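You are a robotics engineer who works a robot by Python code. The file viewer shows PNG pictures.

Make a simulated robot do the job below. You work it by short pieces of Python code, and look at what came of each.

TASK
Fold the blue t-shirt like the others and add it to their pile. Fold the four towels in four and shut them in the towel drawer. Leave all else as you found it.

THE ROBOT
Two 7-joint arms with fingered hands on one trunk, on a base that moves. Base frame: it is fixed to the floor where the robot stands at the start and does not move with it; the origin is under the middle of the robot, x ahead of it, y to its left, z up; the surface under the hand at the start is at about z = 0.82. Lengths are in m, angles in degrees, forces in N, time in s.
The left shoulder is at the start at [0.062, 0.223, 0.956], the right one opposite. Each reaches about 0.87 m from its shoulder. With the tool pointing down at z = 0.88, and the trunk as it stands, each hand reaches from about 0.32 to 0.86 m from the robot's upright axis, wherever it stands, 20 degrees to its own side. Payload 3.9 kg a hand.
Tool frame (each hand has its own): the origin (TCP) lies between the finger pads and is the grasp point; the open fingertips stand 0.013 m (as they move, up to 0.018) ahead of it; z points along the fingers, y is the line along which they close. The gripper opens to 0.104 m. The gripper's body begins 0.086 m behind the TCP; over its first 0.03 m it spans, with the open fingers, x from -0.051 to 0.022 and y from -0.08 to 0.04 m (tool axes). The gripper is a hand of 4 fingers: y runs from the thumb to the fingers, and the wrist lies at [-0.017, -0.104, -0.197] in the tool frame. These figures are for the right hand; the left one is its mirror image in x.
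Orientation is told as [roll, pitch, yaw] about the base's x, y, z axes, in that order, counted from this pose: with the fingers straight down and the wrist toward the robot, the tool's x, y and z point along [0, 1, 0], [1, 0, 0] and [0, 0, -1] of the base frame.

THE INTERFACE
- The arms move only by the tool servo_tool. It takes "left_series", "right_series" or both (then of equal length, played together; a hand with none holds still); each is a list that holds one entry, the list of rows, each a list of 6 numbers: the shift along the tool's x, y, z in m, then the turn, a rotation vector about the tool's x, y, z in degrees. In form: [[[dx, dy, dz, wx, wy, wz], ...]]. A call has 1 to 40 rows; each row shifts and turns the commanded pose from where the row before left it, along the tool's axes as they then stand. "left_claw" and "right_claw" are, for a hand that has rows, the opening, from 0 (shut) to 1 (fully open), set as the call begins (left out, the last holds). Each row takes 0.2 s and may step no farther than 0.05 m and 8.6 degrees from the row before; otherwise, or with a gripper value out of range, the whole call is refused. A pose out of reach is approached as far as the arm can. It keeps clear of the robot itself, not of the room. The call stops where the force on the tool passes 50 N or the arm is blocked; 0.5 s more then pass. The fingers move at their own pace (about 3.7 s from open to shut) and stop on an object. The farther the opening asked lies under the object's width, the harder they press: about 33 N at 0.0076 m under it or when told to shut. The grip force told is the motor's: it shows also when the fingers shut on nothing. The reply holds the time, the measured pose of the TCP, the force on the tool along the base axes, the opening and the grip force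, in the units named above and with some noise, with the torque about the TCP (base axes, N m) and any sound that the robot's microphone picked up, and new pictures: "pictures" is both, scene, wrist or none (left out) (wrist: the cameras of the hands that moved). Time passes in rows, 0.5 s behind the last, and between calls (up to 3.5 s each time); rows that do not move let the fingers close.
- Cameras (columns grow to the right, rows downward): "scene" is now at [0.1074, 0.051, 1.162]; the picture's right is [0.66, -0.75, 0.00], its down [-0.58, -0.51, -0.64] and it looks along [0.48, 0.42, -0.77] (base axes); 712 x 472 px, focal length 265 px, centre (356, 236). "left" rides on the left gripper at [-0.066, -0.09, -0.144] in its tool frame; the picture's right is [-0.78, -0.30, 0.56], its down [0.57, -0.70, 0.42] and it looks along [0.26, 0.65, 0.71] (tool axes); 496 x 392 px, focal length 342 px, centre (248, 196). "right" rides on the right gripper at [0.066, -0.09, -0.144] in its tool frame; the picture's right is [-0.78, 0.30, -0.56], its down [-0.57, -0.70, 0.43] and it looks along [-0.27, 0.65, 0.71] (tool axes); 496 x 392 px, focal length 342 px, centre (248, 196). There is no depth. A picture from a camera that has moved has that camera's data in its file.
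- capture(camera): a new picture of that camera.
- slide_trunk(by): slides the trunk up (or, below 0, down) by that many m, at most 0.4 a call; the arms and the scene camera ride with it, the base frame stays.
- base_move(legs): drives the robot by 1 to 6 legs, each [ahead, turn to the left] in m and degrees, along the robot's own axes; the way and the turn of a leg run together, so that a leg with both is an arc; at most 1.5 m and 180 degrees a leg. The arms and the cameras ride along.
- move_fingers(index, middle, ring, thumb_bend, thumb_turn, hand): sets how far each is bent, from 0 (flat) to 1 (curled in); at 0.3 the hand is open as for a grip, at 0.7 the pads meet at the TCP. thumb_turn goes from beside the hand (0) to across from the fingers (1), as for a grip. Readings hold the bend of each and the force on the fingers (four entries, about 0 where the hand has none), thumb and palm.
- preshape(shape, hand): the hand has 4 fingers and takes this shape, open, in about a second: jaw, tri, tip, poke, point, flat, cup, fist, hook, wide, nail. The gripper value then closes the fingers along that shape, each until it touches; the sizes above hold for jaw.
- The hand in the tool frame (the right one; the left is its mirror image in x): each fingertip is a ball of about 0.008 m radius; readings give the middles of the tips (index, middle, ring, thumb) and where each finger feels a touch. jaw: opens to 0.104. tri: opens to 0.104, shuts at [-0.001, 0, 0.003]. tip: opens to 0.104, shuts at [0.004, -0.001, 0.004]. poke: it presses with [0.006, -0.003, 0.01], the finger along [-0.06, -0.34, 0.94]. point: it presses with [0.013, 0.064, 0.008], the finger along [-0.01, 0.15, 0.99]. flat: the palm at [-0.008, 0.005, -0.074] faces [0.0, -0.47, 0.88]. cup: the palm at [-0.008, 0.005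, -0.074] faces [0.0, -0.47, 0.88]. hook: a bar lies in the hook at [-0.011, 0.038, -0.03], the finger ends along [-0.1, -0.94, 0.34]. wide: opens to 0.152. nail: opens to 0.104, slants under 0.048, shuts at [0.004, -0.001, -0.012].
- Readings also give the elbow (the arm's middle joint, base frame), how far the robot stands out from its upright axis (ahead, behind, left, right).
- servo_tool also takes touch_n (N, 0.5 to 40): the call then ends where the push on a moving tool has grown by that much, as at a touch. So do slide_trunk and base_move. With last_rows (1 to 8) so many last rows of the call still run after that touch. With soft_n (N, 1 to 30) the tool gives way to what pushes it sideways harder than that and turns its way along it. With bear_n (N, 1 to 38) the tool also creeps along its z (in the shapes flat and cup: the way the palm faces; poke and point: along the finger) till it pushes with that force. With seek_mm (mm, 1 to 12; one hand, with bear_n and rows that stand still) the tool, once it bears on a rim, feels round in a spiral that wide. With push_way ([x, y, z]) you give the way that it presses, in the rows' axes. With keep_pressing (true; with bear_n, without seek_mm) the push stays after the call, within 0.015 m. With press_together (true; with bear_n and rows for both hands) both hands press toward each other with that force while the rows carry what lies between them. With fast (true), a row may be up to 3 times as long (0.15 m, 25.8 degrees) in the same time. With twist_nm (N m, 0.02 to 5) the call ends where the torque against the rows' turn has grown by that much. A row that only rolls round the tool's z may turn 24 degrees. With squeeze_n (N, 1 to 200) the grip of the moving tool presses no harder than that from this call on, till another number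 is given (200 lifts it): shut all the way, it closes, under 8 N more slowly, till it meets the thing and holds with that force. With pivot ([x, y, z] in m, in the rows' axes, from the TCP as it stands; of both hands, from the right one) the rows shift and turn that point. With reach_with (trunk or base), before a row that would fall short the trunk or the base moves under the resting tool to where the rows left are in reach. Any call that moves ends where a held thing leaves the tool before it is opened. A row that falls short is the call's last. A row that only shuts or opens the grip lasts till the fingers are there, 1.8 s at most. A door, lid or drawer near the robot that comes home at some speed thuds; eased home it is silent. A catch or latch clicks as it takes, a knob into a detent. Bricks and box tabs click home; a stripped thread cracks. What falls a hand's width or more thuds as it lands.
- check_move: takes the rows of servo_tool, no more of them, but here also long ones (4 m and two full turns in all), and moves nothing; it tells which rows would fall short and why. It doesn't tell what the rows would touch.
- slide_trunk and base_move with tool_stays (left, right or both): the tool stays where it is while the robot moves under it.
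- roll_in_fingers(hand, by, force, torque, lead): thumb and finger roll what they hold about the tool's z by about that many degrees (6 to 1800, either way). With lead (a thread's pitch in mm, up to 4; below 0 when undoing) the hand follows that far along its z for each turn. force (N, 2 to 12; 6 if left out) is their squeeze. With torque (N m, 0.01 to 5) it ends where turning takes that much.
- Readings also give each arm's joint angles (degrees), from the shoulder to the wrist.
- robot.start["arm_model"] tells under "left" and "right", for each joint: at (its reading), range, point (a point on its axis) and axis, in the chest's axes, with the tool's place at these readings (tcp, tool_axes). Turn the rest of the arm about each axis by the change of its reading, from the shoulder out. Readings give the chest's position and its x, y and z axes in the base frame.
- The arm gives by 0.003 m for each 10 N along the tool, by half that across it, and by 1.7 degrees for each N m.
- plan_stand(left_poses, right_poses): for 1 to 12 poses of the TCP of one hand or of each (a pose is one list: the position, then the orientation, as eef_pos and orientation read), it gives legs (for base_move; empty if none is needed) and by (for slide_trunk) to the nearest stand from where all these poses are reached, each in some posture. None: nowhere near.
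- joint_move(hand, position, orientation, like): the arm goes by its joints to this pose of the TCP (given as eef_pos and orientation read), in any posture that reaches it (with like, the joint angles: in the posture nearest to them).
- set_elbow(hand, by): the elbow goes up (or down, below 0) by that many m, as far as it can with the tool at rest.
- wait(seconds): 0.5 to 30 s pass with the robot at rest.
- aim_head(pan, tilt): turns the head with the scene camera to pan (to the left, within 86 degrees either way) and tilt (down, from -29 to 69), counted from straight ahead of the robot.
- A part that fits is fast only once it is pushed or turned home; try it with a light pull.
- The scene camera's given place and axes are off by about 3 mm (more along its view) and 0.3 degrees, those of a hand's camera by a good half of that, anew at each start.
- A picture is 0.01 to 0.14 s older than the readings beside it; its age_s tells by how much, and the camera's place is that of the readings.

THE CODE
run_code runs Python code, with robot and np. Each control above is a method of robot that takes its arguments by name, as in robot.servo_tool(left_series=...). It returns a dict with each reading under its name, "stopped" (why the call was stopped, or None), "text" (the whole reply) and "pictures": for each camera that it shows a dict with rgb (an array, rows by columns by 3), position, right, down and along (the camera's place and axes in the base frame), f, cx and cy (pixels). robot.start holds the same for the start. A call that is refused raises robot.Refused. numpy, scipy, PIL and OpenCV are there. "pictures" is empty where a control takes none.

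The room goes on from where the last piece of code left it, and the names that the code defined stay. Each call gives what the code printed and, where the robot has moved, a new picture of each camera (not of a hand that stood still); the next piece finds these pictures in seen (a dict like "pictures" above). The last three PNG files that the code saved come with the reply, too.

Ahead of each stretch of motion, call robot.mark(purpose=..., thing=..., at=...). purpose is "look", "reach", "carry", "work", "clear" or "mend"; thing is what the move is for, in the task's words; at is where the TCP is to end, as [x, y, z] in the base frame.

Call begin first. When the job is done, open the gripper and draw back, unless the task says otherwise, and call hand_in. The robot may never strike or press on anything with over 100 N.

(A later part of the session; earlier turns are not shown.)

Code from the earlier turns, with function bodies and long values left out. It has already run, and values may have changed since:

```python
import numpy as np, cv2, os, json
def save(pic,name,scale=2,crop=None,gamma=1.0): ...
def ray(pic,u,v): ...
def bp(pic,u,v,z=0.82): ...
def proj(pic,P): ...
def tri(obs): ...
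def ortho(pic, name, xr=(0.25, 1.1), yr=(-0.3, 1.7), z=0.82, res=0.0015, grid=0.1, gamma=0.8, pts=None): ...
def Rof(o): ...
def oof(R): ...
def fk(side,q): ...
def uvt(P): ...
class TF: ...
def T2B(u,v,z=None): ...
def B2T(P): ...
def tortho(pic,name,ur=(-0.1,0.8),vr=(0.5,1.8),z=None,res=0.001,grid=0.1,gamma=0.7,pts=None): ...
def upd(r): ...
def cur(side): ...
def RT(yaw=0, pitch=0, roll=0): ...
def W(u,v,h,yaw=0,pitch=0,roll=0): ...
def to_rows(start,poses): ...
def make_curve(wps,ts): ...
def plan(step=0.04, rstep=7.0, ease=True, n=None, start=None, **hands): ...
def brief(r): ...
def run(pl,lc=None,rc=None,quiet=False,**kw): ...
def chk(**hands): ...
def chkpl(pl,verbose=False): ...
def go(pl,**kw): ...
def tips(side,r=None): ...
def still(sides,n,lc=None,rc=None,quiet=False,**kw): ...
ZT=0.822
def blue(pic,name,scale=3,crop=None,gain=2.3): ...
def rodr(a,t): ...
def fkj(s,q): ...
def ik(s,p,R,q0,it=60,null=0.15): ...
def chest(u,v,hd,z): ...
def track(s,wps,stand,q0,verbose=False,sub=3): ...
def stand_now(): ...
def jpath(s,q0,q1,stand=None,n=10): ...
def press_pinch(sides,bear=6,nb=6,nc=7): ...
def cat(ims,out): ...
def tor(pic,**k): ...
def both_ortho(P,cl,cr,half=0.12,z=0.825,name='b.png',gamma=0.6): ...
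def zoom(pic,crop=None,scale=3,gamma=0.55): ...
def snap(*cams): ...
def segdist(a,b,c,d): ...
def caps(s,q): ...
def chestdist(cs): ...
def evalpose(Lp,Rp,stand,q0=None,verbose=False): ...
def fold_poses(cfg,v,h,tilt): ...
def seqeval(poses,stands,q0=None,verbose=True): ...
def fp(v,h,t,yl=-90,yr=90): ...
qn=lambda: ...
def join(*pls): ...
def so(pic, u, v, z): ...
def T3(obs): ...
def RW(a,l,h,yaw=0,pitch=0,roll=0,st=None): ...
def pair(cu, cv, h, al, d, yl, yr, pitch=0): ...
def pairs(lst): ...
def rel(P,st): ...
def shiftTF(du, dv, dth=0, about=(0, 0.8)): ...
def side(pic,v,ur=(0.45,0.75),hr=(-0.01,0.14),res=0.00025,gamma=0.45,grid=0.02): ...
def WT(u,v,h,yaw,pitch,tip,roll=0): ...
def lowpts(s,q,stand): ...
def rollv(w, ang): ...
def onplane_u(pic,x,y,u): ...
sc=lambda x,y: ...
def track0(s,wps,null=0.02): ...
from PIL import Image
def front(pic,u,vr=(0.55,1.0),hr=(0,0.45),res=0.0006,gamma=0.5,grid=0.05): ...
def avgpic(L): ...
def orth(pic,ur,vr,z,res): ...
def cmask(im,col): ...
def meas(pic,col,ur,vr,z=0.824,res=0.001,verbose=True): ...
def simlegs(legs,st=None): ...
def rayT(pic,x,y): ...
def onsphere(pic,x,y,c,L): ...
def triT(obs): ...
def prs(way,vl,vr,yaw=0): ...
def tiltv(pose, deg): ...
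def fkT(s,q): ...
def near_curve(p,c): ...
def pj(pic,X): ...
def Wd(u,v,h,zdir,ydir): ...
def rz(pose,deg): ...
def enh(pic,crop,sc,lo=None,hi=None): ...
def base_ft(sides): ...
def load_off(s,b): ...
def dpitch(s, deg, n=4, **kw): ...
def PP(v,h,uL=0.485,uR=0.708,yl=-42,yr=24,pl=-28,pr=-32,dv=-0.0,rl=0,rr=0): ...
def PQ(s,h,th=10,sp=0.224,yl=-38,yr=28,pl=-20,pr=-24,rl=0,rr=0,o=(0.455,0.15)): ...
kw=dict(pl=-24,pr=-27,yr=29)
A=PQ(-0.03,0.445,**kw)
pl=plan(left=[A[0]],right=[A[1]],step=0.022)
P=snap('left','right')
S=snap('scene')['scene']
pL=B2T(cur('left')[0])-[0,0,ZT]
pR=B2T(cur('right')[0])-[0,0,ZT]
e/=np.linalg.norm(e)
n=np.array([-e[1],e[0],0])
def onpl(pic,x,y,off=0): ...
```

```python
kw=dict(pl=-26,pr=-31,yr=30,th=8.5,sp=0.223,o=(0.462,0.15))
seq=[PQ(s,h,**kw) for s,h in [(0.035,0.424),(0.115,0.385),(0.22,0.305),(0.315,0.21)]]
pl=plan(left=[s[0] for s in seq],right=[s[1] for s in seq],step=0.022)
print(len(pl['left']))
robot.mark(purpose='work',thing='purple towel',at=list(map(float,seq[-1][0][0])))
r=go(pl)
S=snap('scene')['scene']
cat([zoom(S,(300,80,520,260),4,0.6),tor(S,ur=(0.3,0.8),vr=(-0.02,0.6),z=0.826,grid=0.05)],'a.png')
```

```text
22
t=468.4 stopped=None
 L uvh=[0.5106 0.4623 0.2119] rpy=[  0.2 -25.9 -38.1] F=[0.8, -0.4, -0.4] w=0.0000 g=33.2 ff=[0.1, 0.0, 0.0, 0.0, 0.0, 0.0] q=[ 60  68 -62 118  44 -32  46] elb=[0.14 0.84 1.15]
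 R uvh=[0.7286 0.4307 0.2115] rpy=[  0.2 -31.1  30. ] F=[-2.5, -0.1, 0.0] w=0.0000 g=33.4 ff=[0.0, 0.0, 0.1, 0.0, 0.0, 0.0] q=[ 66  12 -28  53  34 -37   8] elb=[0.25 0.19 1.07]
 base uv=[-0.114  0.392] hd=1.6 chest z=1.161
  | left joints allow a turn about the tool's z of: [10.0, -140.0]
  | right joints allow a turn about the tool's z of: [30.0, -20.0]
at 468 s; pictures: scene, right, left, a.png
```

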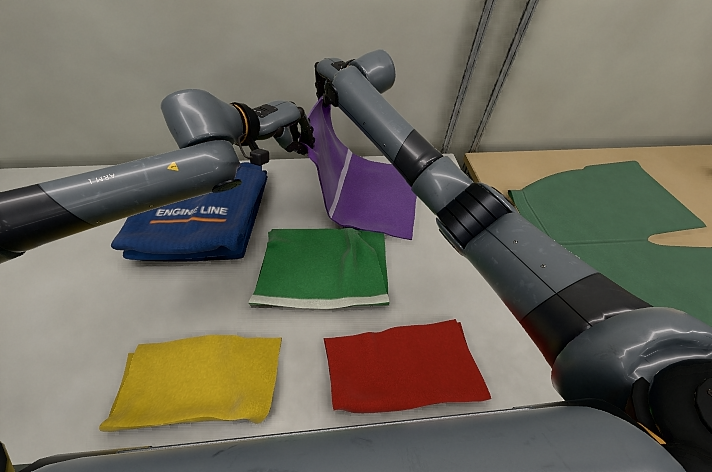

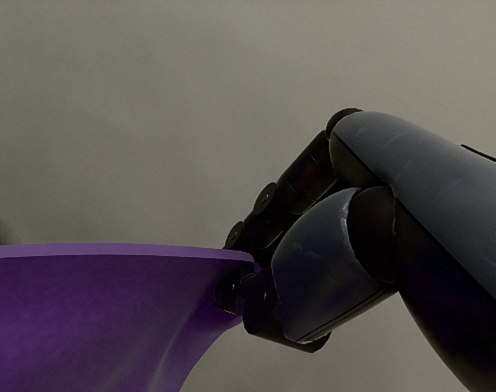

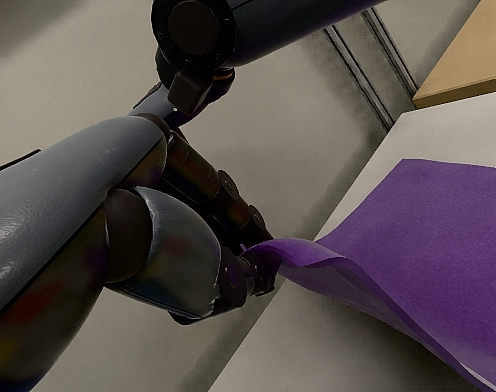

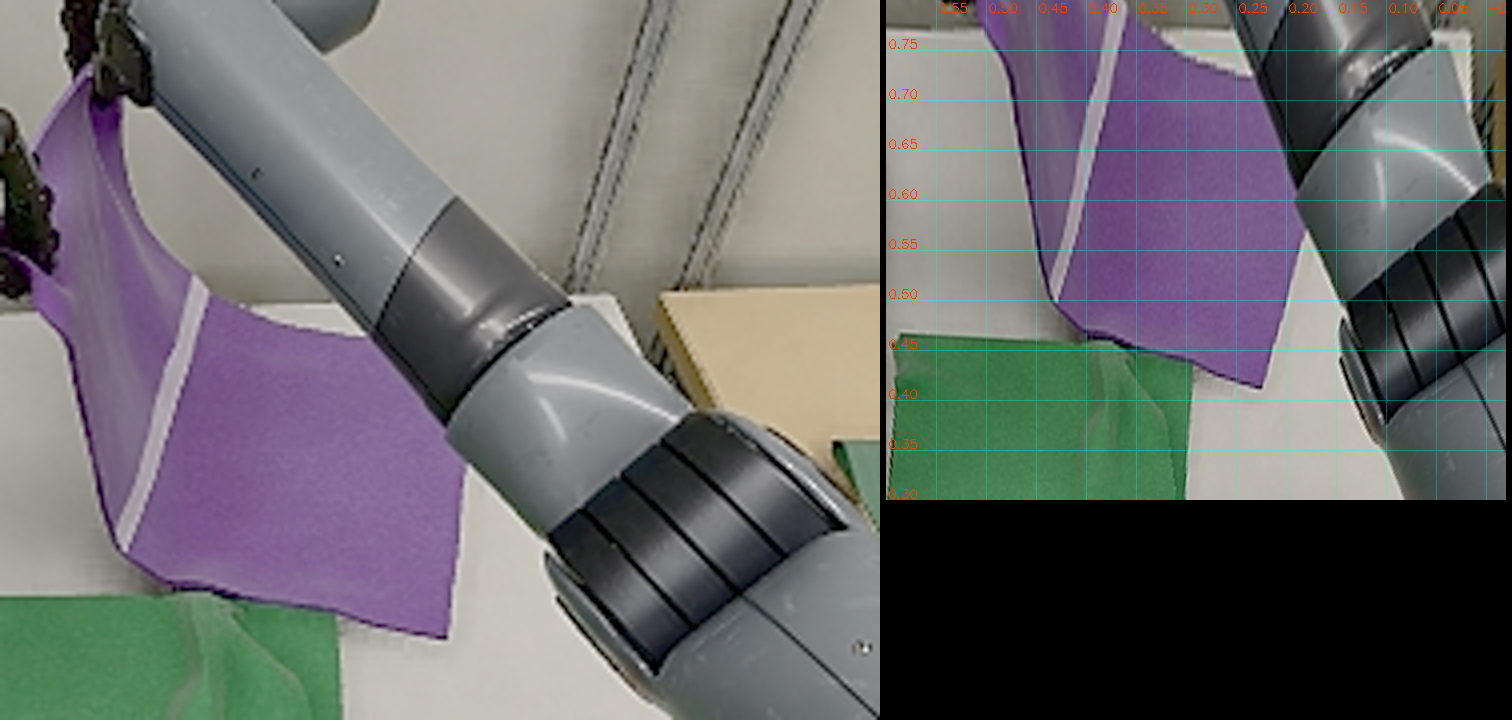

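```python
S=avgpic([snap('scene')['scene'] for _ in range(5)])
Lp=avgpic([snap('left')['left'] for _ in range(4)]); Rp=avgpic([snap('right')['right'] for _ in range(4)])
def ontab(pic,x,y,h=0.005):
    p,d=rayT(pic,x,y);t=(h-p[2])/d[2];return (p+t*d).round(4)
print('near',ontab(S,411.8,239.5),'edge pt',ontab(S,416.5,196),'far(left cam)',ontab(Lp,403,158.5),'edge(left cam)',ontab(Lp,495,168))
print('table corner L',ontab(Lp,402,112,0),'S',ontab(S,453.5,154,0))
cat([tor(S,ur=(0.35,0.8),vr=(0.0,0.5),z=0.827,grid=0.05),tor(Lp,ur=(0.35,0.8),vr=(0.0,0.5),z=0.827,grid=0.05)],'a.png')
cat([zoom(S,(280,70,370,180),8,0.6),zoom(Lp,(190,190,400,340),4,0.5)],'b.png')
print(pj(S,B2T(cur('left')[0])-[0,0,ZT]),pj(S,B2T(cur('right')[0])-[0,0,ZT]))
```

```text
near [0.412  0.2247 0.005 ] edge pt [0.5695 0.1816 0.005 ] far(left cam) [0.6943 0.1362 0.005 ] edge(left cam) [0.5577 0.1716 0.005 ]
table corner L [ 0.7698 -0.006   0.    ] S [0.7728 0.0125 0.    ]
[309.1115383  149.11435694] [325.56169533 100.54564193]
at 469 s; pictures: a.png, b.png
```

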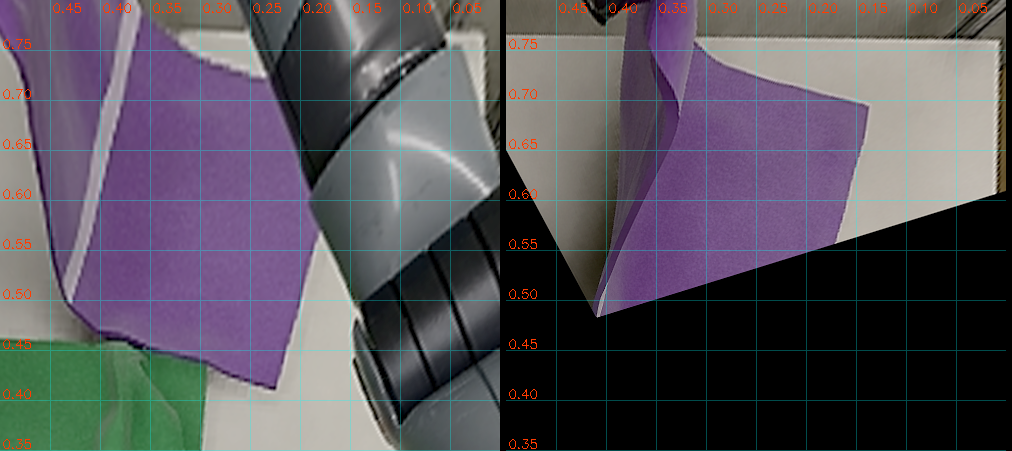

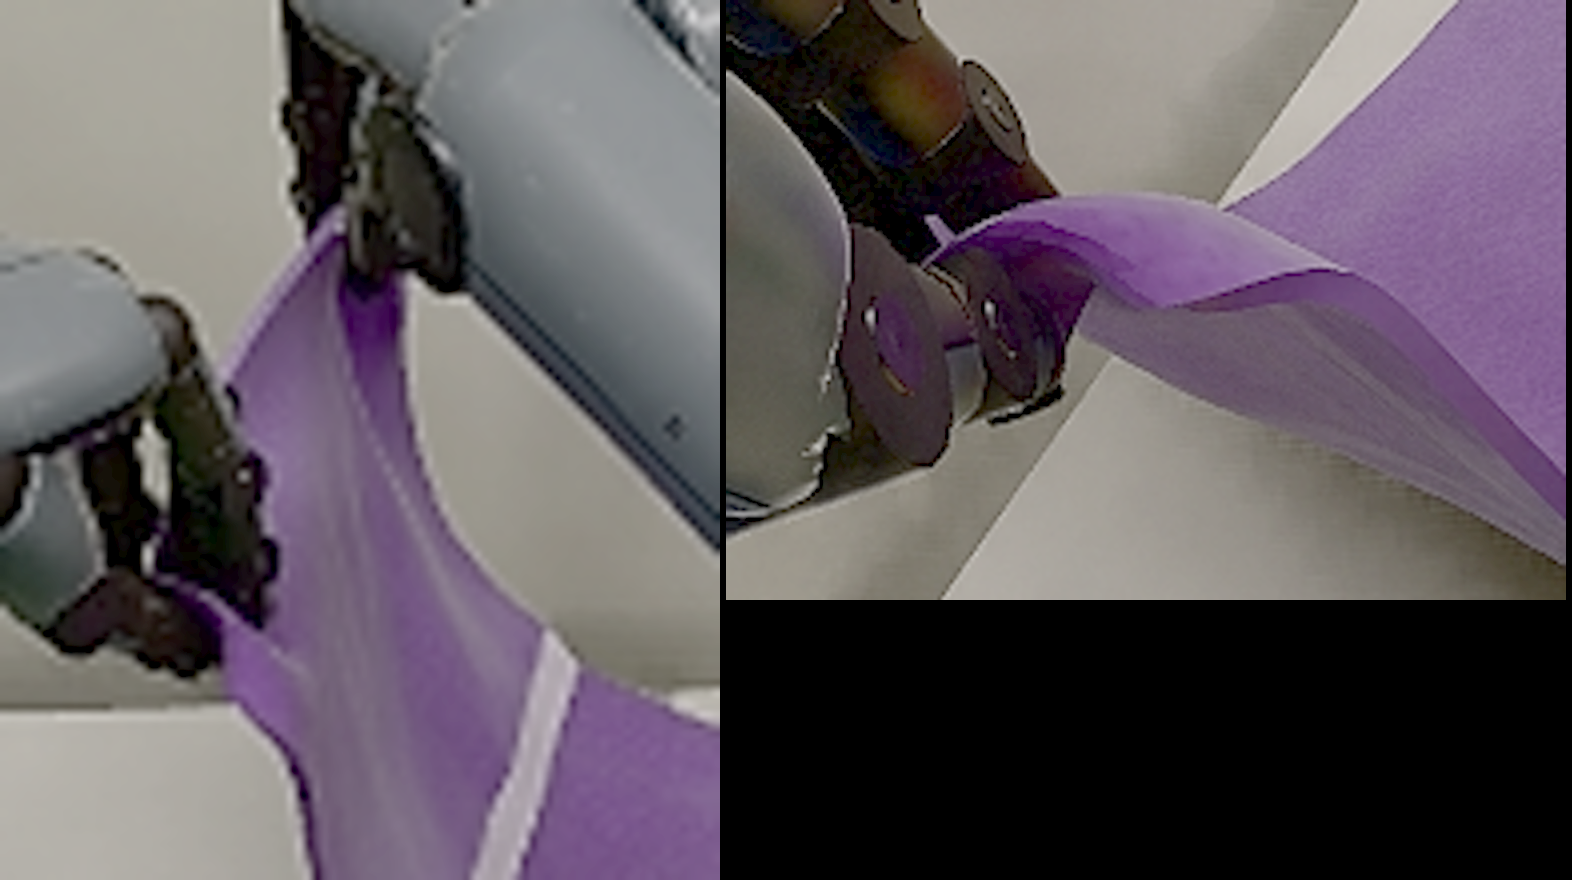

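```python
C0=np.array([0.405,0.220]); a=np.radians(15.3); E=np.array([np.cos(a),-np.sin(a)]); N=np.array([np.sin(a),np.cos(a)])
def PE(eL,nL,eR,nR,hL,hR,yl,pl_,yr,pr):
    L=C0+eL*E+nL*N; R=C0+eR*E+nR*N
    return W(L[0],L[1],hL,yl,pl_),W(R[0],R[1],hR,yr,pr)
seq=[PE(0.034,0.195,0.257,0.212,0.188,0.188,-48,-23,30,-30),
     PE(0.030,0.115,0.256,0.127,0.128,0.126,-60,-18,30,-27),
     PE(0.027,0.052,0.256,0.060,0.072,0.066,-72,-12,30,-23),
     PE(0.026,0.022,0.256,0.027,0.042,0.032,-78,-8,30,-20)]
seqeval(seq,[stand_now()]*4,q0=qn())
pl=plan(left=[s[0] for s in seq],right=[s[1] for s in seq],step=0.022,rstep=5)
print(len(pl['left']),chkpl(pl))
```

```text
(np.float64(-0.11382450051939383), np.float64(0.39210012334873623), np.float64(1.6472428970857624), np.float64(1.1612)) err 0.000 mg 27 chest 0.060 arms 0.048 {'left': [65, 61, -67, 117, 51, -31, 37], 'right': [56, 21, -27, 67, 38, -41, 5]}
(np.float64(-0.11382450051939383), np.float64(0.39210012334873623), np.float64(1.6472428970857624), np.float64(1.1612)) err 0.000 mg 35 chest 0.069 arms 0.049 {'left': [69, 49, -75, 109, 59, -30, 25], 'right': [46, 29, -25, 74, 46, -41, -2]}
(np.float64(-0.11382450051939383), np.float64(0.39210012334873623), np.float64(1.6472428970857624), np.float64(1.1612)) err 0.000 mg 47 chest 0.075 arms 0.046 {'left': [75, 36, -81, 97, 76, -31, 6], 'right': [40, 34, -24, 74, 55, -40, -10]}
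(np.float64(-0.11382450051939383), np.float64(0.39210012334873623), np.float64(1.6472428970857624), np.float64(1.1612)) err 0.000 mg 50 chest 0.066 arms 0.043 {'left': [75, 27, -80, 89, 83, -35, -6], 'right': [39, 36, -24, 71, 60, -41, -16]}
17 True
at 469 s; pictures: scene
```

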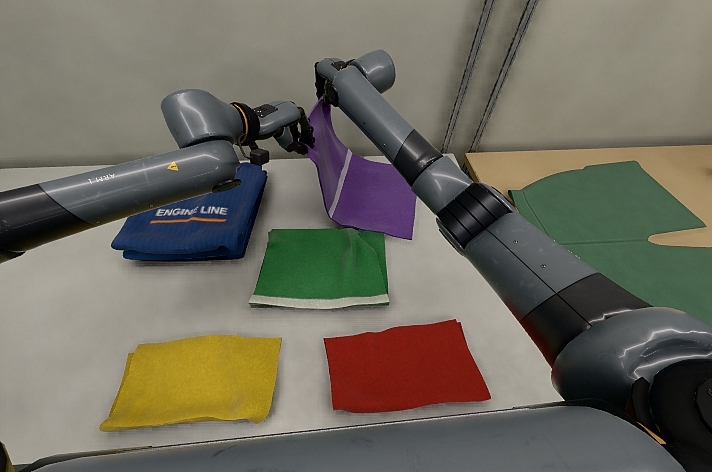

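```python
robot.mark(purpose='work',thing='purple towel',at=list(map(float,seq[-1][0][0])))
r=go(pl)
S=avgpic([snap('scene')['scene'] for _ in range(4)])
cat([zoom(S,(310,130,460,260),6,0.6),tor(S,ur=(0.3,0.8),vr=(0.05,0.6),z=0.83,grid=0.05)],'a.png')
```

```text
t=472.5 stopped=None
 L uvh=[0.4377 0.2351 0.0431] rpy=[  0.5  -8.4 -78.3] F=[7.4, -1.1, -0.3] w=0.0000 g=32.6 ff=[0.1, 0.0, 0.1, 0.1, 0.1, 0.0] q=[ 78  28 -84  89  86 -32  -6] elb=[0.25 0.66 1.13]
 R uvh=[0.657  0.1799 0.0306] rpy=[  0.3 -19.9  30. ] F=[-8.8, 1.3, 0.8] w=0.0000 g=32.8 ff=[0.1, 0.1, 0.0, 0.1, 0.0, 0.1] q=[ 38  35 -23  71  59 -42 -16] elb=[0.17 0.04 1.  ]
 base uv=[-0.114  0.392] hd=1.6 chest z=1.161
  | left joints allow a turn about the tool's z of: [60.0, 0.0]
  | right joints allow a turn about the tool's z of: [30.0, -40.0]
at 472 s; pictures: scene, right, left, a.png
```

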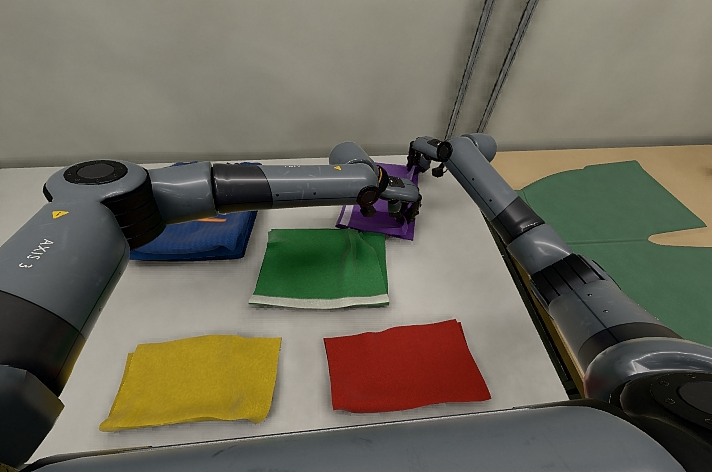

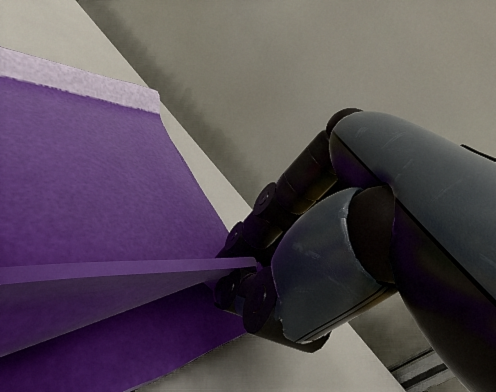

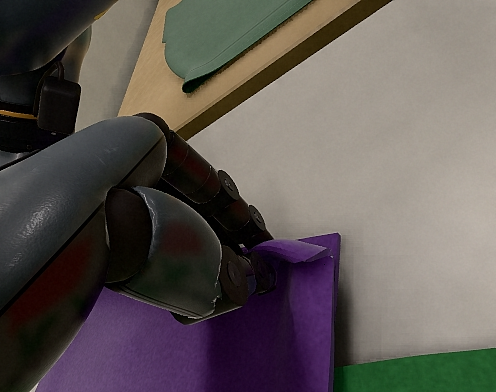

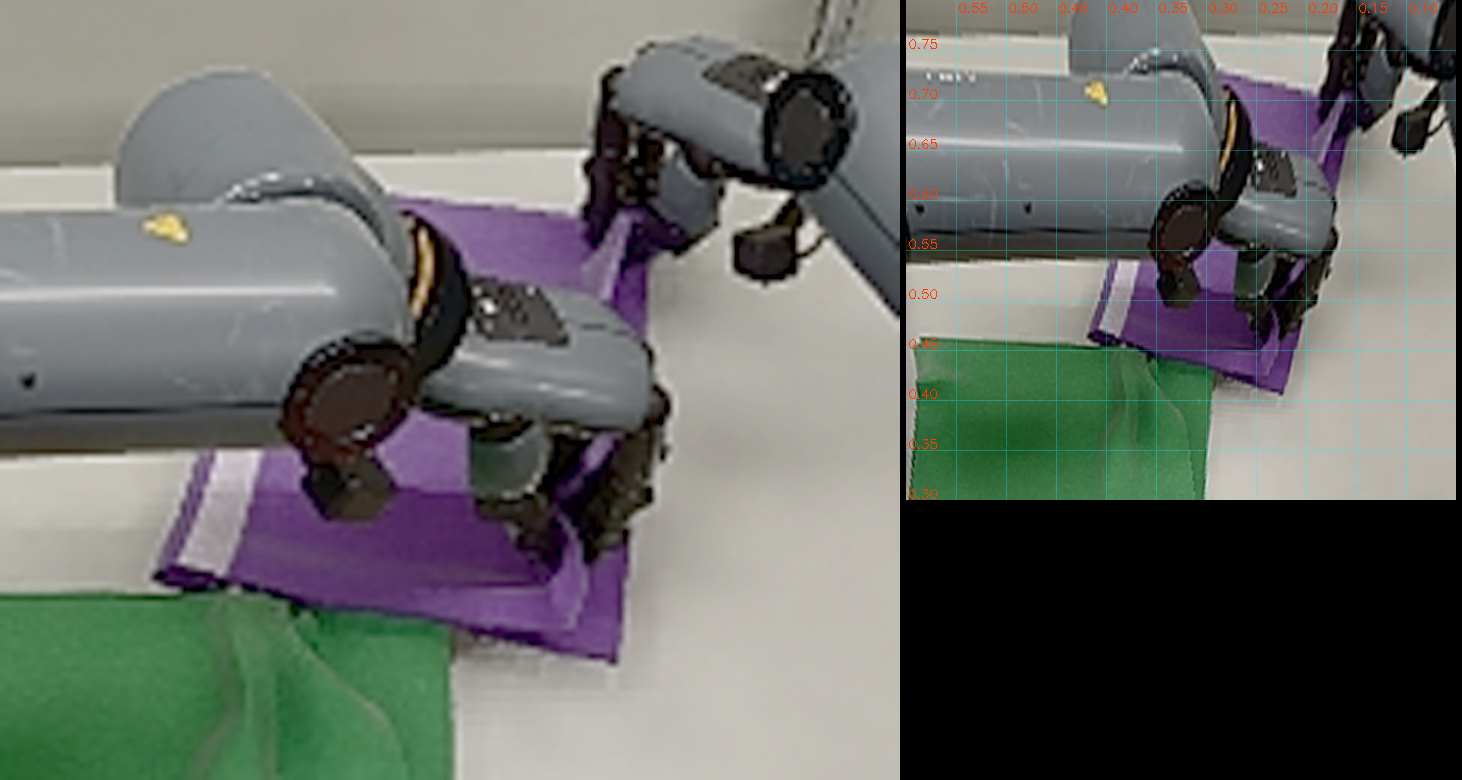

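```python
robot.mark(purpose='clear',thing='purple towel',at=list(map(float,W(0.35,0.447,0.11)[0])))
A=PE(0.029,0.021,0.253,0.025,0.036,0.028,-78,-8,30,-18)
pl=plan(left=[A[0]],right=[A[1]],n=2,ease=False)
pl=join(pl,{'left':[A[0]]*5,'right':[A[1]]*5})
r=go(pl,lc=0.42,rc=0.42)
P1=snap('left','right')
B=PE(0.029,0.021,0.253,0.025,0.085,0.08,-80,-8,26,-18)
Lh=W(0.35,0.447,0.11,-90,-4); c=C0+0.143*E+0.085*N; Rh=W(c[0],c[1],0.12,-15,-8)
pl=plan(left=[B[0],Lh],right=[B[1],Rh],step=0.03)
print(chkpl(pl))
cat([zoom(P1['left'],None,1.6,0.6),zoom(P1['right'],None,1.6,0.6)],'a.png')
```

```text
t=474.0 stopped=None
 L uvh=[0.4363 0.2324 0.0354] rpy=[ -0.3  -7.6 -78.2] F=[-0.1, -0.1, 0.1] w=0.0441 g=0.0 ff=[0.0, 0.0, 0.0, 0.0, 0.1, 0.0] q=[ 78  27 -84  87  87 -32  -6] elb=[0.25 0.66 1.13]
 R uvh=[0.6579 0.1763 0.0288] rpy=[ -0.5 -18.2  29.9] F=[-1.2, -0.3, 0.4] w=0.0432 g=0.0 ff=[0.0, 0.0, 0.0, 0.0, 0.1, 0.0] q=[ 39  35 -24  70  58 -43 -15] elb=[0.18 0.05 1.  ]
 base uv=[-0.114  0.392] hd=1.6 chest z=1.161
  | left joints allow a turn about the tool's z of: [60.0, 0.0]
  | right joints allow a turn about the tool's z of: [40.0, -40.0]
True
at 474 s; pictures: scene, right, left, a.png
```

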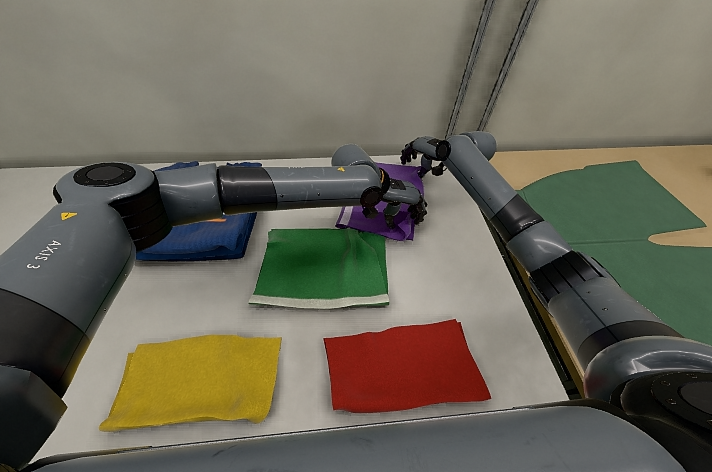

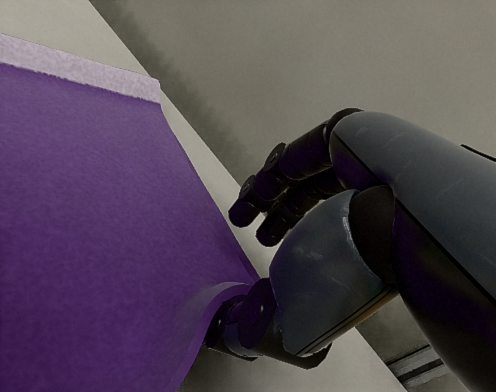

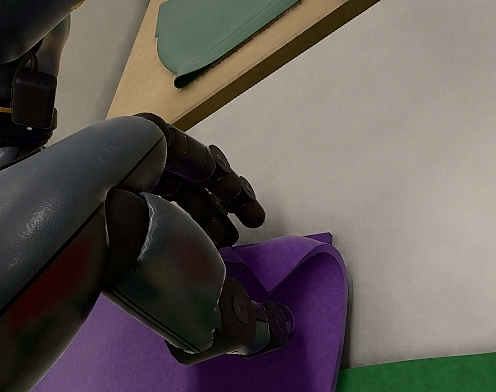

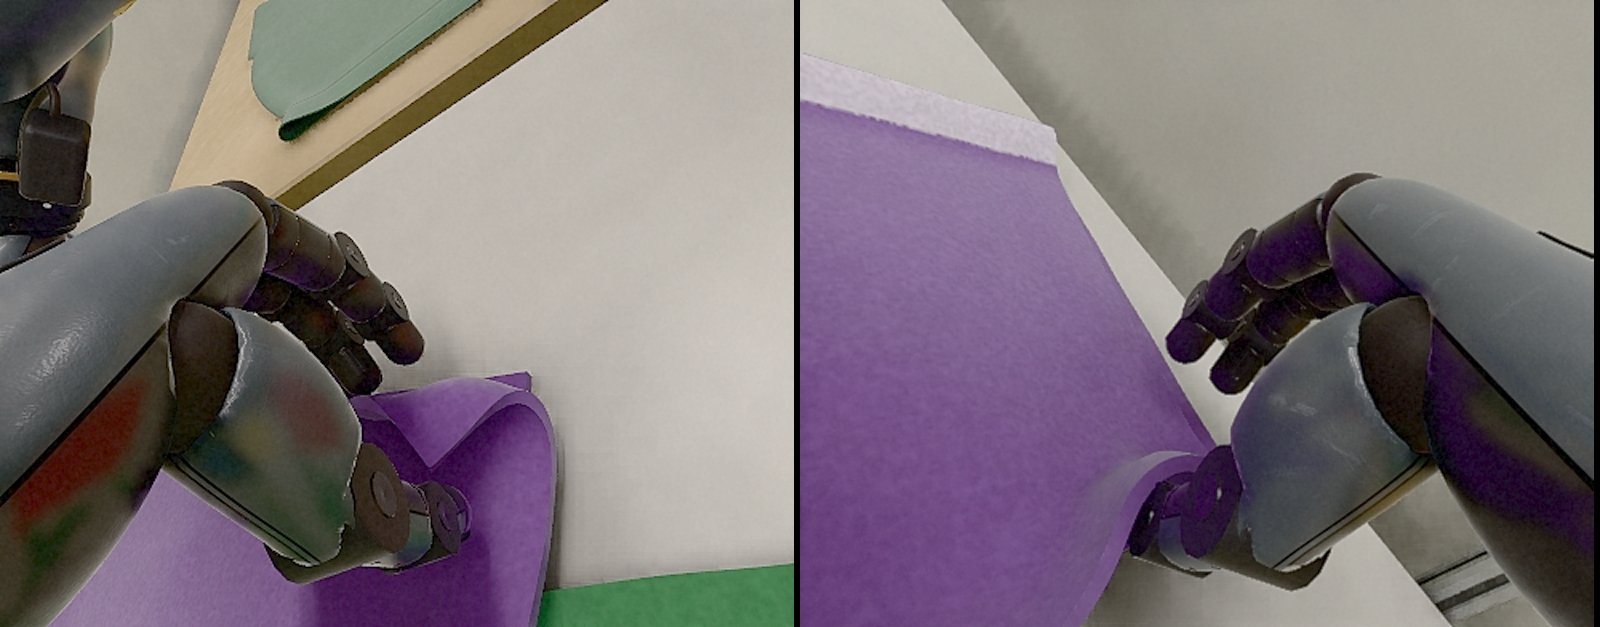

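```python
S=avgpic([snap('scene')['scene'] for _ in range(6)])
Lp=avgpic([snap('left')['left'] for _ in range(5)]); Rp=avgpic([snap('right')['right'] for _ in range(5)])
cat([zoom(S,(370,185,440,250),10,0.5),zoom(Lp,(200,200,370,370),5,0.45)],'a.png')
print(np.round(tips('left')-[0,0,ZT],3)); print(np.round(tips('right')-[0,0,ZT],3))
for h in (0.01,0.02,0.03,0.04): print(h,ontab(Lp,270,292,h),ontab(Lp,330,246,h),ontab(Lp,235,250,h))
print(ontab(Lp,331,233,0.005))
```

```text
[[0.434 0.201 0.035]
 [0.454 0.205 0.034]
 [0.474 0.21  0.039]
 [0.431 0.262 0.028]]
[[0.679 0.198 0.034]
 [0.689 0.181 0.035]
 [0.699 0.163 0.037]
 [0.633 0.162 0.016]]
0.01 [0.4429 0.2348 0.01  ] [0.4018 0.2215 0.01  ] [0.4668 0.1963 0.01  ]
0.02 [0.437  0.2405 0.02  ] [0.3985 0.228  0.02  ] [0.4593 0.2044 0.02  ]
0.03 [0.431  0.2461 0.03  ] [0.3952 0.2345 0.03  ] [0.4519 0.2125 0.03  ]
0.04 [0.4251 0.2518 0.04  ] [0.3919 0.241  0.04  ] [0.4444 0.2206 0.04  ]
[0.401  0.2104 0.005 ]
at 474 s; pictures: a.png
```

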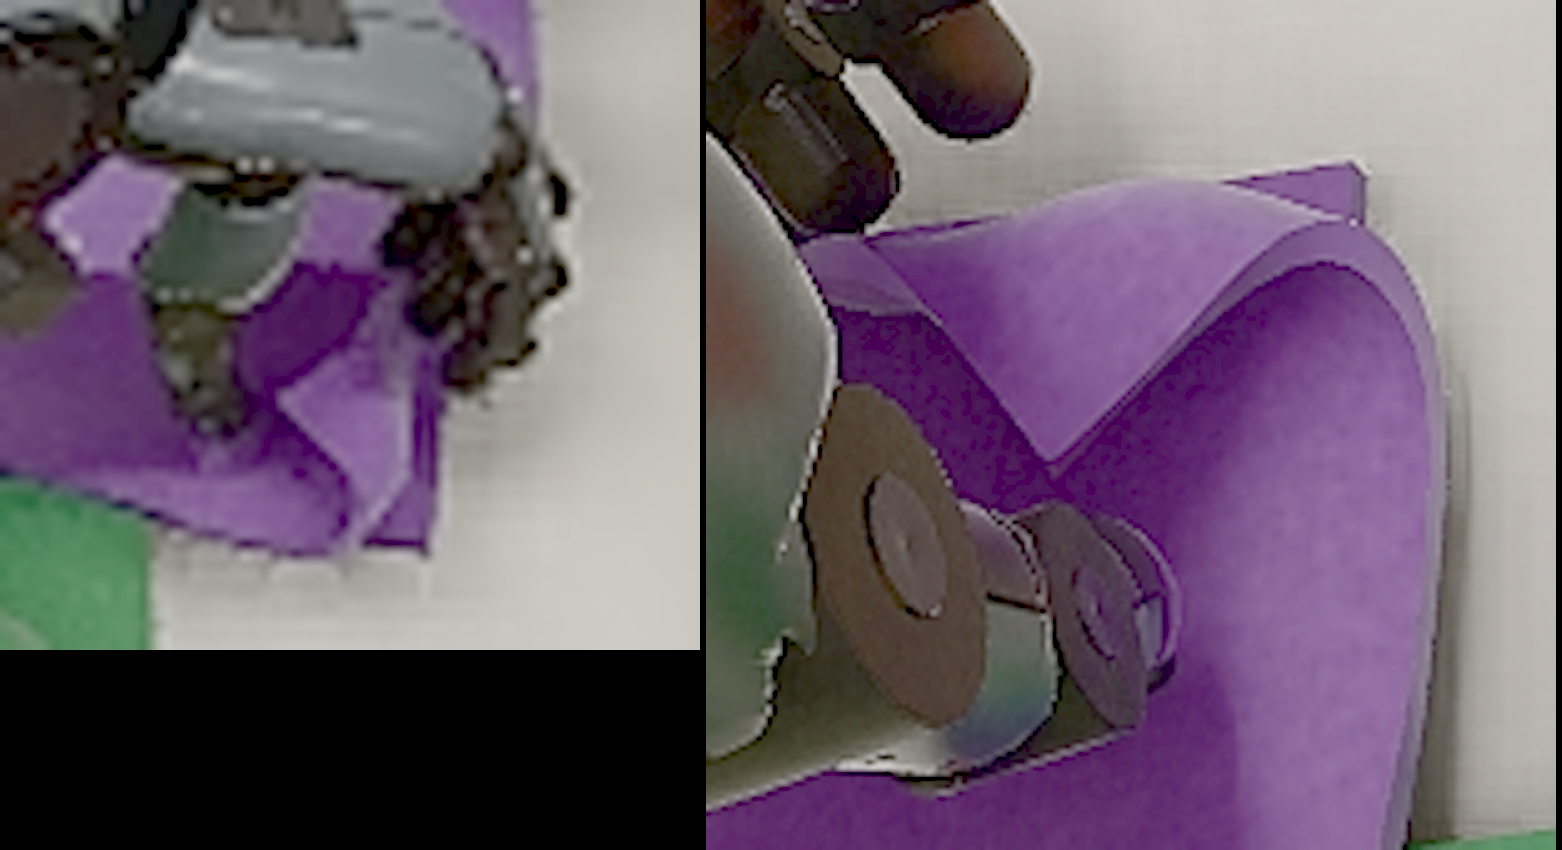

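```python
print('tip',triT([(S,370+28.0,185+40.5),(Lp,200+(1050-706)/5,200+460/5)]))
print('lower corner',triT([(S,370+43.0,185+55.3),(Lp,200+(1364-706)/5,200+170/5)]))
print('loop top',triT([(S,370+37.5,185+51),(Lp,200+(1320-706)/5,200+222/5)]))
print([pj(Lp,t-[0,0,ZT]).round(0) for t in tips('left')],[pj(S,t-[0,0,ZT]).round(1) for t in tips('left')])
```

```text
tip (array([0.4079, 0.2685, 0.0686]), [0.0008, 0.0008])
lower corner (array([0.3925, 0.2287, 0.0287]), [0.0011, 0.0011])
loop top (array([0.3911, 0.2456, 0.0487]), [0.001, 0.001])
[array([253., 218.]), array([228., 237.]), array([197., 253.]), array([276., 325.])] [array([421.7, 224.8]), array([418.4, 219.2]), array([415.3, 212.3]), array([397.2, 228.6])]
at 474 s; pictures: none, as the robot has not moved
```

```python
robot.mark(purpose='clear',thing='purple towel',at=list(map(float,W(0.405,0.165,0.075)[0])))
Ls=[W(0.428,0.215,0.031,-78,-8),W(0.412,0.180,0.032,-78,-8),W(0.403,0.168,0.07,-80,-8)]
Rs=[W(0.655,0.160,0.031,30,-18),W(0.651,0.140,0.040,29,-18),W(0.640,0.140,0.085,24,-16)]
pl=plan(left=Ls,right=Rs,step=0.014)
r=go(pl)
S=avgpic([snap('scene')['scene'] for _ in range(4)])
cat([zoom(S,(310,130,460,260),6,0.6)],'a.png')
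```

```text
t=476.6 stopped=None
 L uvh=[0.4027 0.1681 0.0702] rpy=[  0.   -8.1 -79.8] F=[-0.1, 0.3, -0.2] w=0.0438 g=0.0 ff=[0.0, 0.0, 0.0, 0.0, 0.0, 0.1] q=[ 82  20 -84  88  81 -34   4] elb=[0.26 0.62 1.14]
 R uvh=[0.6404 0.1397 0.0846] rpy=[  0.4 -16.2  24.1] F=[-1.2, -0.3, 0.2] w=0.0432 g=0.0 ff=[0.0, 0.0, 0.0, 0.0, 0.0, 0.0] q=[ 37  42 -20  81  53 -51  -3] elb=[0.16 0.01 1.01]
 base uv=[-0.114  0.392] hd=1.6 chest z=1.160
  | left joints allow a turn about the tool's z of: [60.0, 0.0]
  | right joints allow a turn about the tool's z of: [30.0, -50.0]
at 477 s; pictures: scene, right, left, a.png
```

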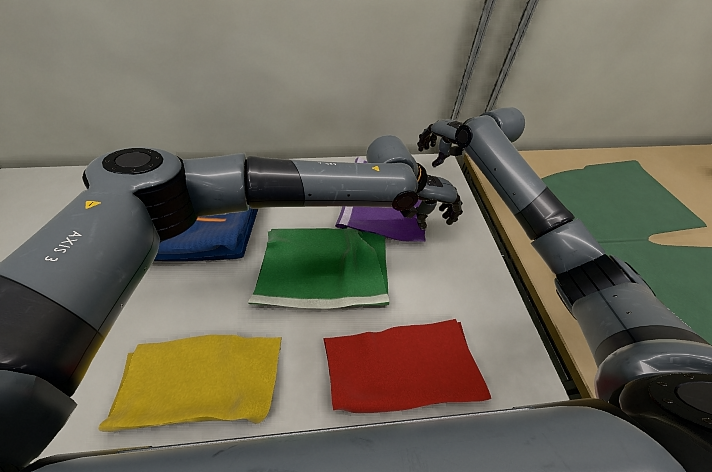

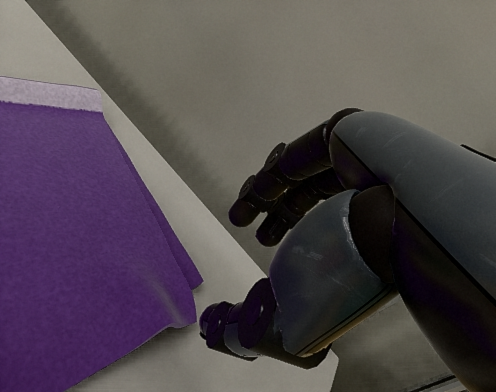

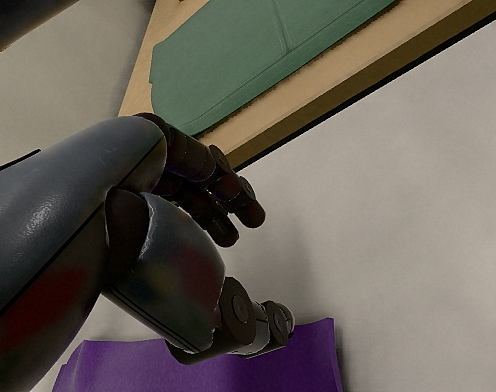

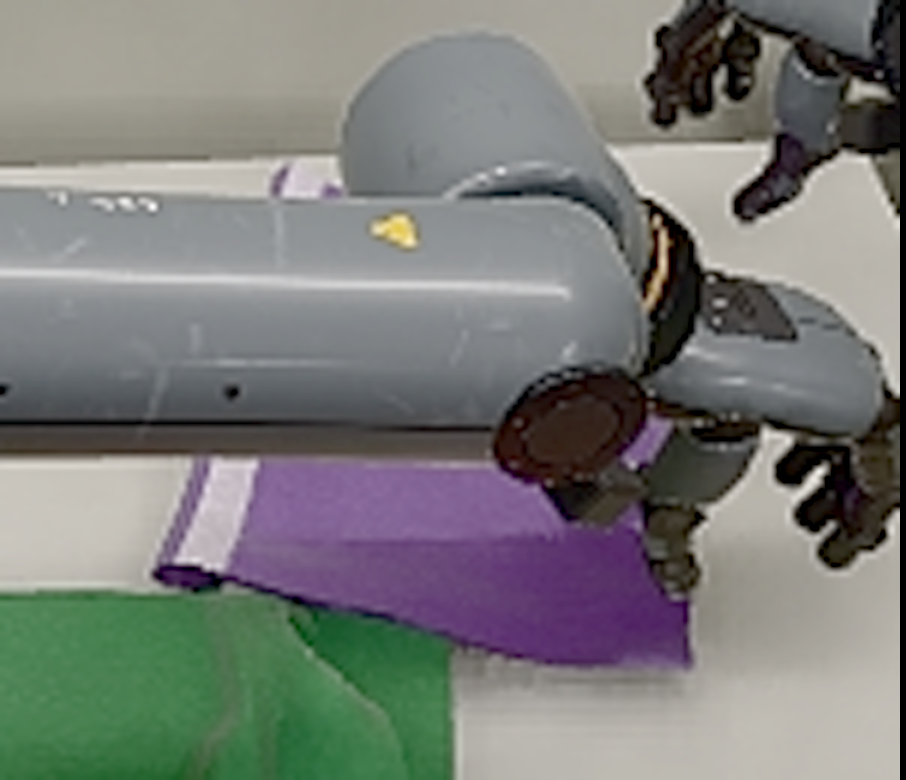

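```python
Lh=W(0.35,0.447,0.10,-90,-4)
robot.mark(purpose='reach',thing='green towel',at=list(map(float,Lh[0])))
pl=plan(left=[W(0.38,0.30,0.10,-85,-6),Lh],step=0.04)
r=go(pl,lc=0.6)
S=avgpic([snap('scene')['scene'] for _ in range(5)]); Rp=avgpic([snap('right')['right'] for _ in range(4)])
cat([zoom(S,(310,130,460,260),6,0.6),tor(S,ur=(0.3,0.8),vr=(0.05,0.6),z=0.832,grid=0.05)],'a.png')
cat([tor(Rp,ur=(0.45,0.8),vr=(0.05,0.5),z=0.832,grid=0.05,res=0.0006)],'b.png')
```

```text
t=479.0 stopped=None
 L uvh=[0.3507 0.4475 0.1003] rpy=[  0.2  -4.1 -90.3] F=[0.0, 0.2, -0.5] w=0.0615 g=0.0 ff=[0.1, 0.0, 0.0, 0.1, 0.1, 0.0] q=[ 72  69 -73 123 110 -45 -34] elb=[0.15 0.84 1.18]
 R uvh=[0.6403 0.1402 0.0847] rpy=[  0.4 -16.2  24.1] F=[-1.1, -0.1, 0.5] w=0.0432 g=0.0 ff=[0.0, 0.1, 0.1, 0.0, 0.1, 0.1] q=[ 37  42 -20  81  53 -51  -3] elb=[0.16 0.01 1.01]
 base uv=[-0.114  0.392] hd=1.6 chest z=1.160
  | left joints allow a turn about the tool's z of: [170.0, -170.0]
at 479 s; pictures: scene, left, a.png, b.png
```

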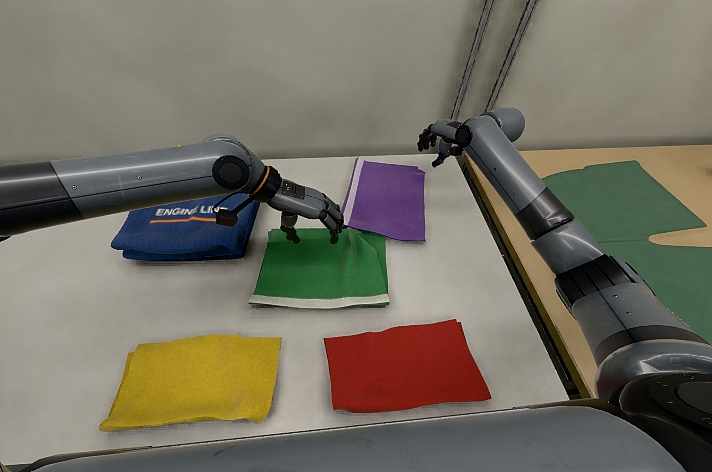

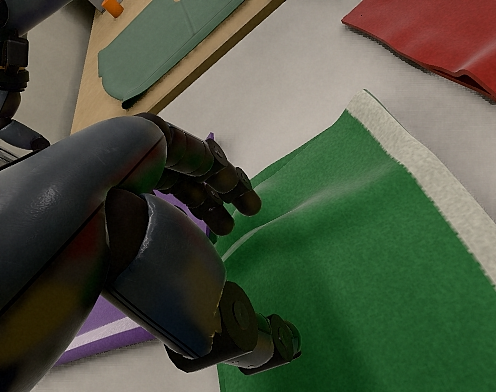

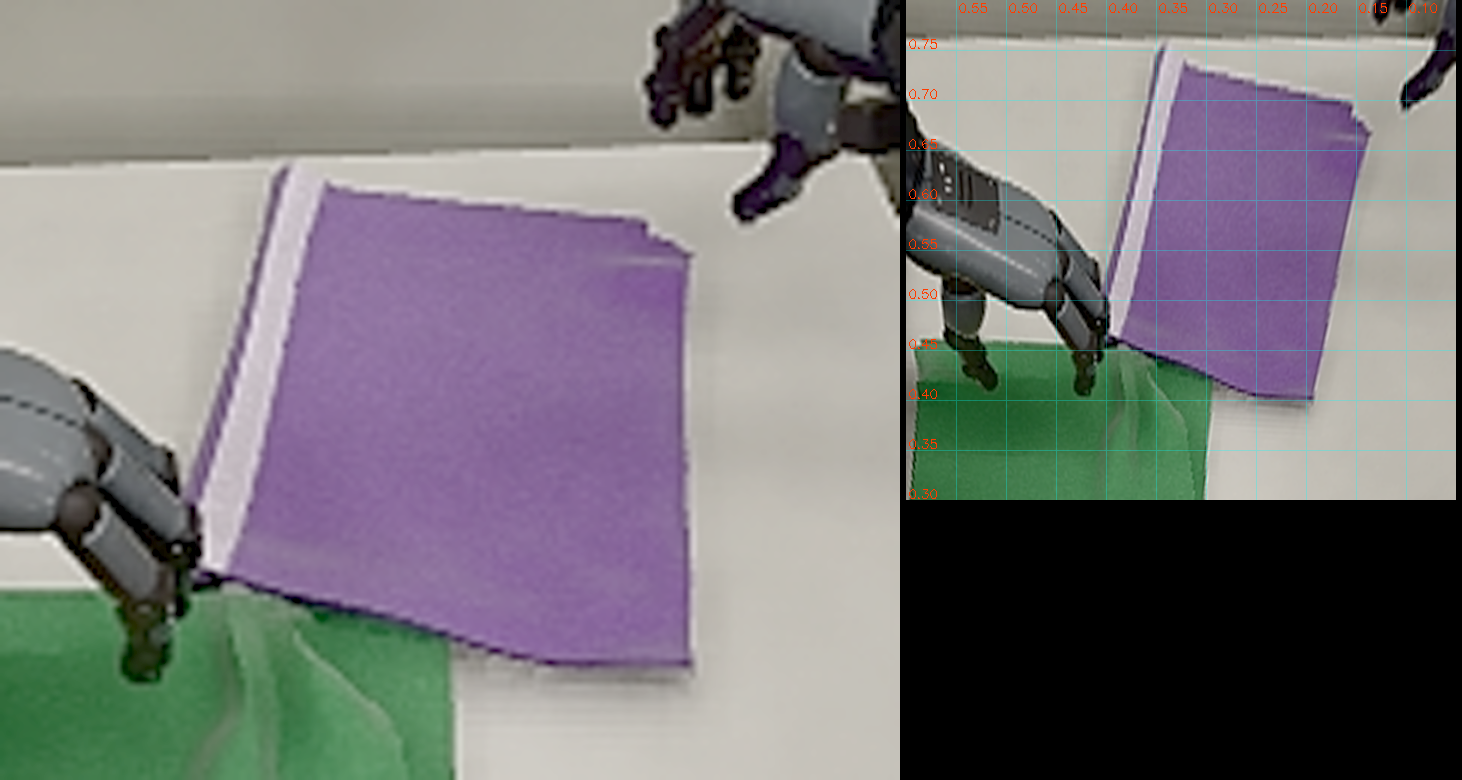

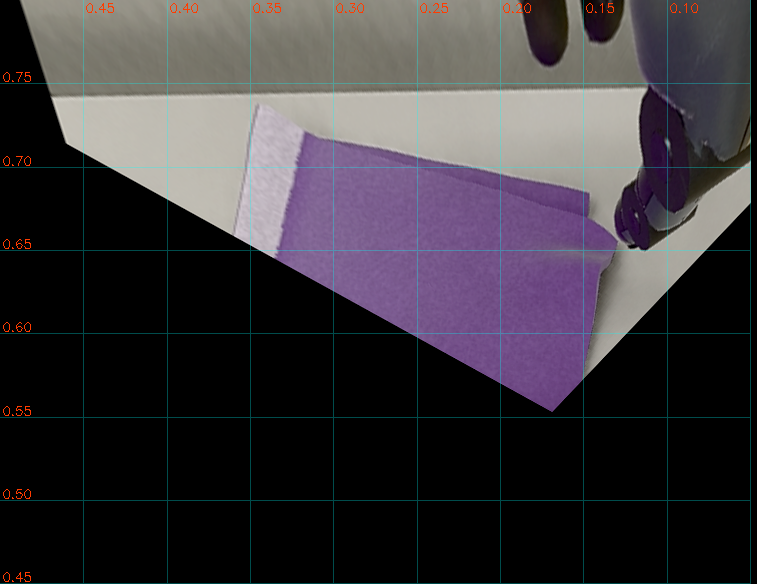

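```python
a=np.radians(14); E=np.array([np.cos(a),-np.sin(a)]); N=np.array([np.sin(a),np.cos(a)])
cP=np.array([0.567,0.281]); c0=cP-0.020*N-0.006*E
Rg=W(c0[0],c0[1],0.032,-14,-2)
robot.mark(purpose='reach',thing='purple towel',at=list(map(float,Rg[0])))
pl=plan(right=[W(c0[0]+0.015,c0[1]-0.025,0.075,-6,-5),Rg],step=0.03,rstep=6)
r=go(pl,rc=0.68)
r=still(['right'],2,quiet=True) if False else r
b=base_ft(['right'])
r=still(['right'],6,bear_n=3)
print(load_off('right',b)); print(np.round(tips('right')-[0,0,ZT],4))
S0=avgpic([snap('scene')['scene'] for _ in range(4)]); R0=avgpic([snap('right')['right'] for _ in range(3)])
```

```text
t=481.5 stopped=None
 L uvh=[0.351  0.4471 0.1003] rpy=[  0.1  -4.  -90.3] F=[-0.3, -0.1, -0.2] w=0.0615 g=0.2 ff=[0.1, 0.0, 0.0, 0.0, 0.0, 0.0] q=[ 72  69 -73 122 110 -45 -34] elb=[0.15 0.84 1.18]
 R uvh=[0.557 0.263 0.032] rpy=[ -0.4  -2.2 -14.2] F=[-1.6, 0.0, 0.8] w=0.0708 g=0.2 ff=[0.0, 0.0, 0.0, 0.1, 0.1, 0.0] q=[ 34  23 -33  90   6 -83  56] elb=[0.16 0.1  0.95]
 base uv=[-0.114  0.392] hd=1.6 chest z=1.160
  | right joints allow a turn about the tool's z of: [100.0, -130.0]
t=483.2 stopped=None
 L uvh=[0.3509 0.447  0.1003] rpy=[  0.1  -4.  -90.3] F=[-0.1, -0.2, -0.1] w=0.0615 g=0.0 ff=[0.1, 0.1, 0.0, 0.0, 0.1, 0.0] q=[ 72  69 -73 122 110 -45 -34] elb=[0.15 0.84 1.18]
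 R uvh=[0.5568 0.2624 0.0259] rpy=[ -0.4  -2.2 -14.1] F=[-1.0, -0.5, 0.3] w=0.0708 g=0.0 ff=[0.1, 0.0, 0.1, 0.0, 0.0, 0.1] q=[ 34  23 -33  90   6 -82  56] elb=[0.16 0.1  0.95]
 base uv=[-0.114  0.392] hd=1.6 chest z=1.160
  | right joints allow a turn about the tool's z of: [90.0, -130.0]
(0.173, -0.1621, array([-0.3,  0.5,  0.4]))
[[0.6003 0.2631 0.0236]
 [0.5959 0.2406 0.0235]
 [0.5904 0.2198 0.0268]
 [0.5141 0.2728 0.0209]]
at 483 s; pictures: scene, right
```

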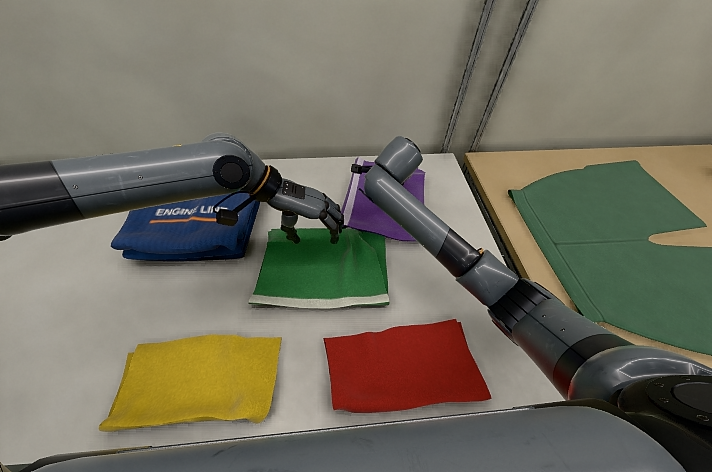

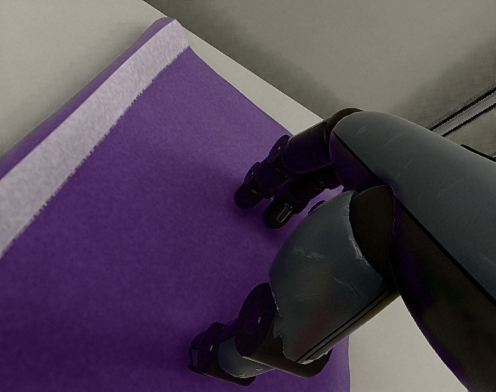

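```python
r=still(['right'],6,bear_n=4)
print(load_off('right',b)); print(np.round(tips('right')-[0,0,ZT],4))
S0=avgpic([snap('scene')['scene'] for _ in range(4)]); R0=avgpic([snap('right')['right'] for _ in range(3)])
```

```text
t=484.8 stopped=None
 L uvh=[0.3509 0.447  0.1003] rpy=[  0.1  -4.  -90.3] F=[-0.1, -0.1, -0.1] w=0.0615 g=0.1 ff=[0.1, 0.0, 0.1, 0.0, 0.1, 0.0] q=[ 72  69 -73 122 110 -45 -34] elb=[0.15 0.84 1.18]
 R uvh=[0.5576 0.2623 0.017 ] rpy=[ -0.4  -2.2 -14.1] F=[-1.3, -0.3, 1.2] w=0.0711 g=0.1 ff=[0.0, 0.1, 0.0, 0.0, 0.0, 0.1] q=[ 33  23 -34  89   5 -81  56] elb=[0.16 0.1  0.95]
 base uv=[-0.114  0.392] hd=1.6 chest z=1.160
  | right joints allow a turn about the tool's z of: [90.0, -130.0]
Traceback (most recent call last):
  File "code186", line 2, in <module>
    print(load_off('right',b)); print(np.round(tips('right')-[0,0,ZT],4))
          ~~~~~~~~^^^^^^^^^^^
  File "code147", line 5, in load_off
    R=cur(s)[1]; Ft=R.T@F; Tt=R.T@T
      ~~~^^^
  File "code11", line 13, in cur
    r=ST['r'];return np.array(r[side+'_eef_pos'],float),Rof(r[side+'_orientation'])
                                                        ~~~^^^^^^^^^^^^^^^^^^^^^^^^
  File "code6", line 9, in Rof
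    def Rof(o): return Rot.from_euler('xyz',o,degrees=True).as_matrix()@R0
                       ~~~~~~~~~~~~~~~~~~~~~~~~~~~~~~~~~~~~~~~~~~~~~~~~^~~
ValueError: matmul: Input operand 1 does not have enough dimensions (has 0, gufunc core with signature (n?,k),(k,m?)->(n?,m?) requires 1)
at 485 s; pictures: scene, right
```

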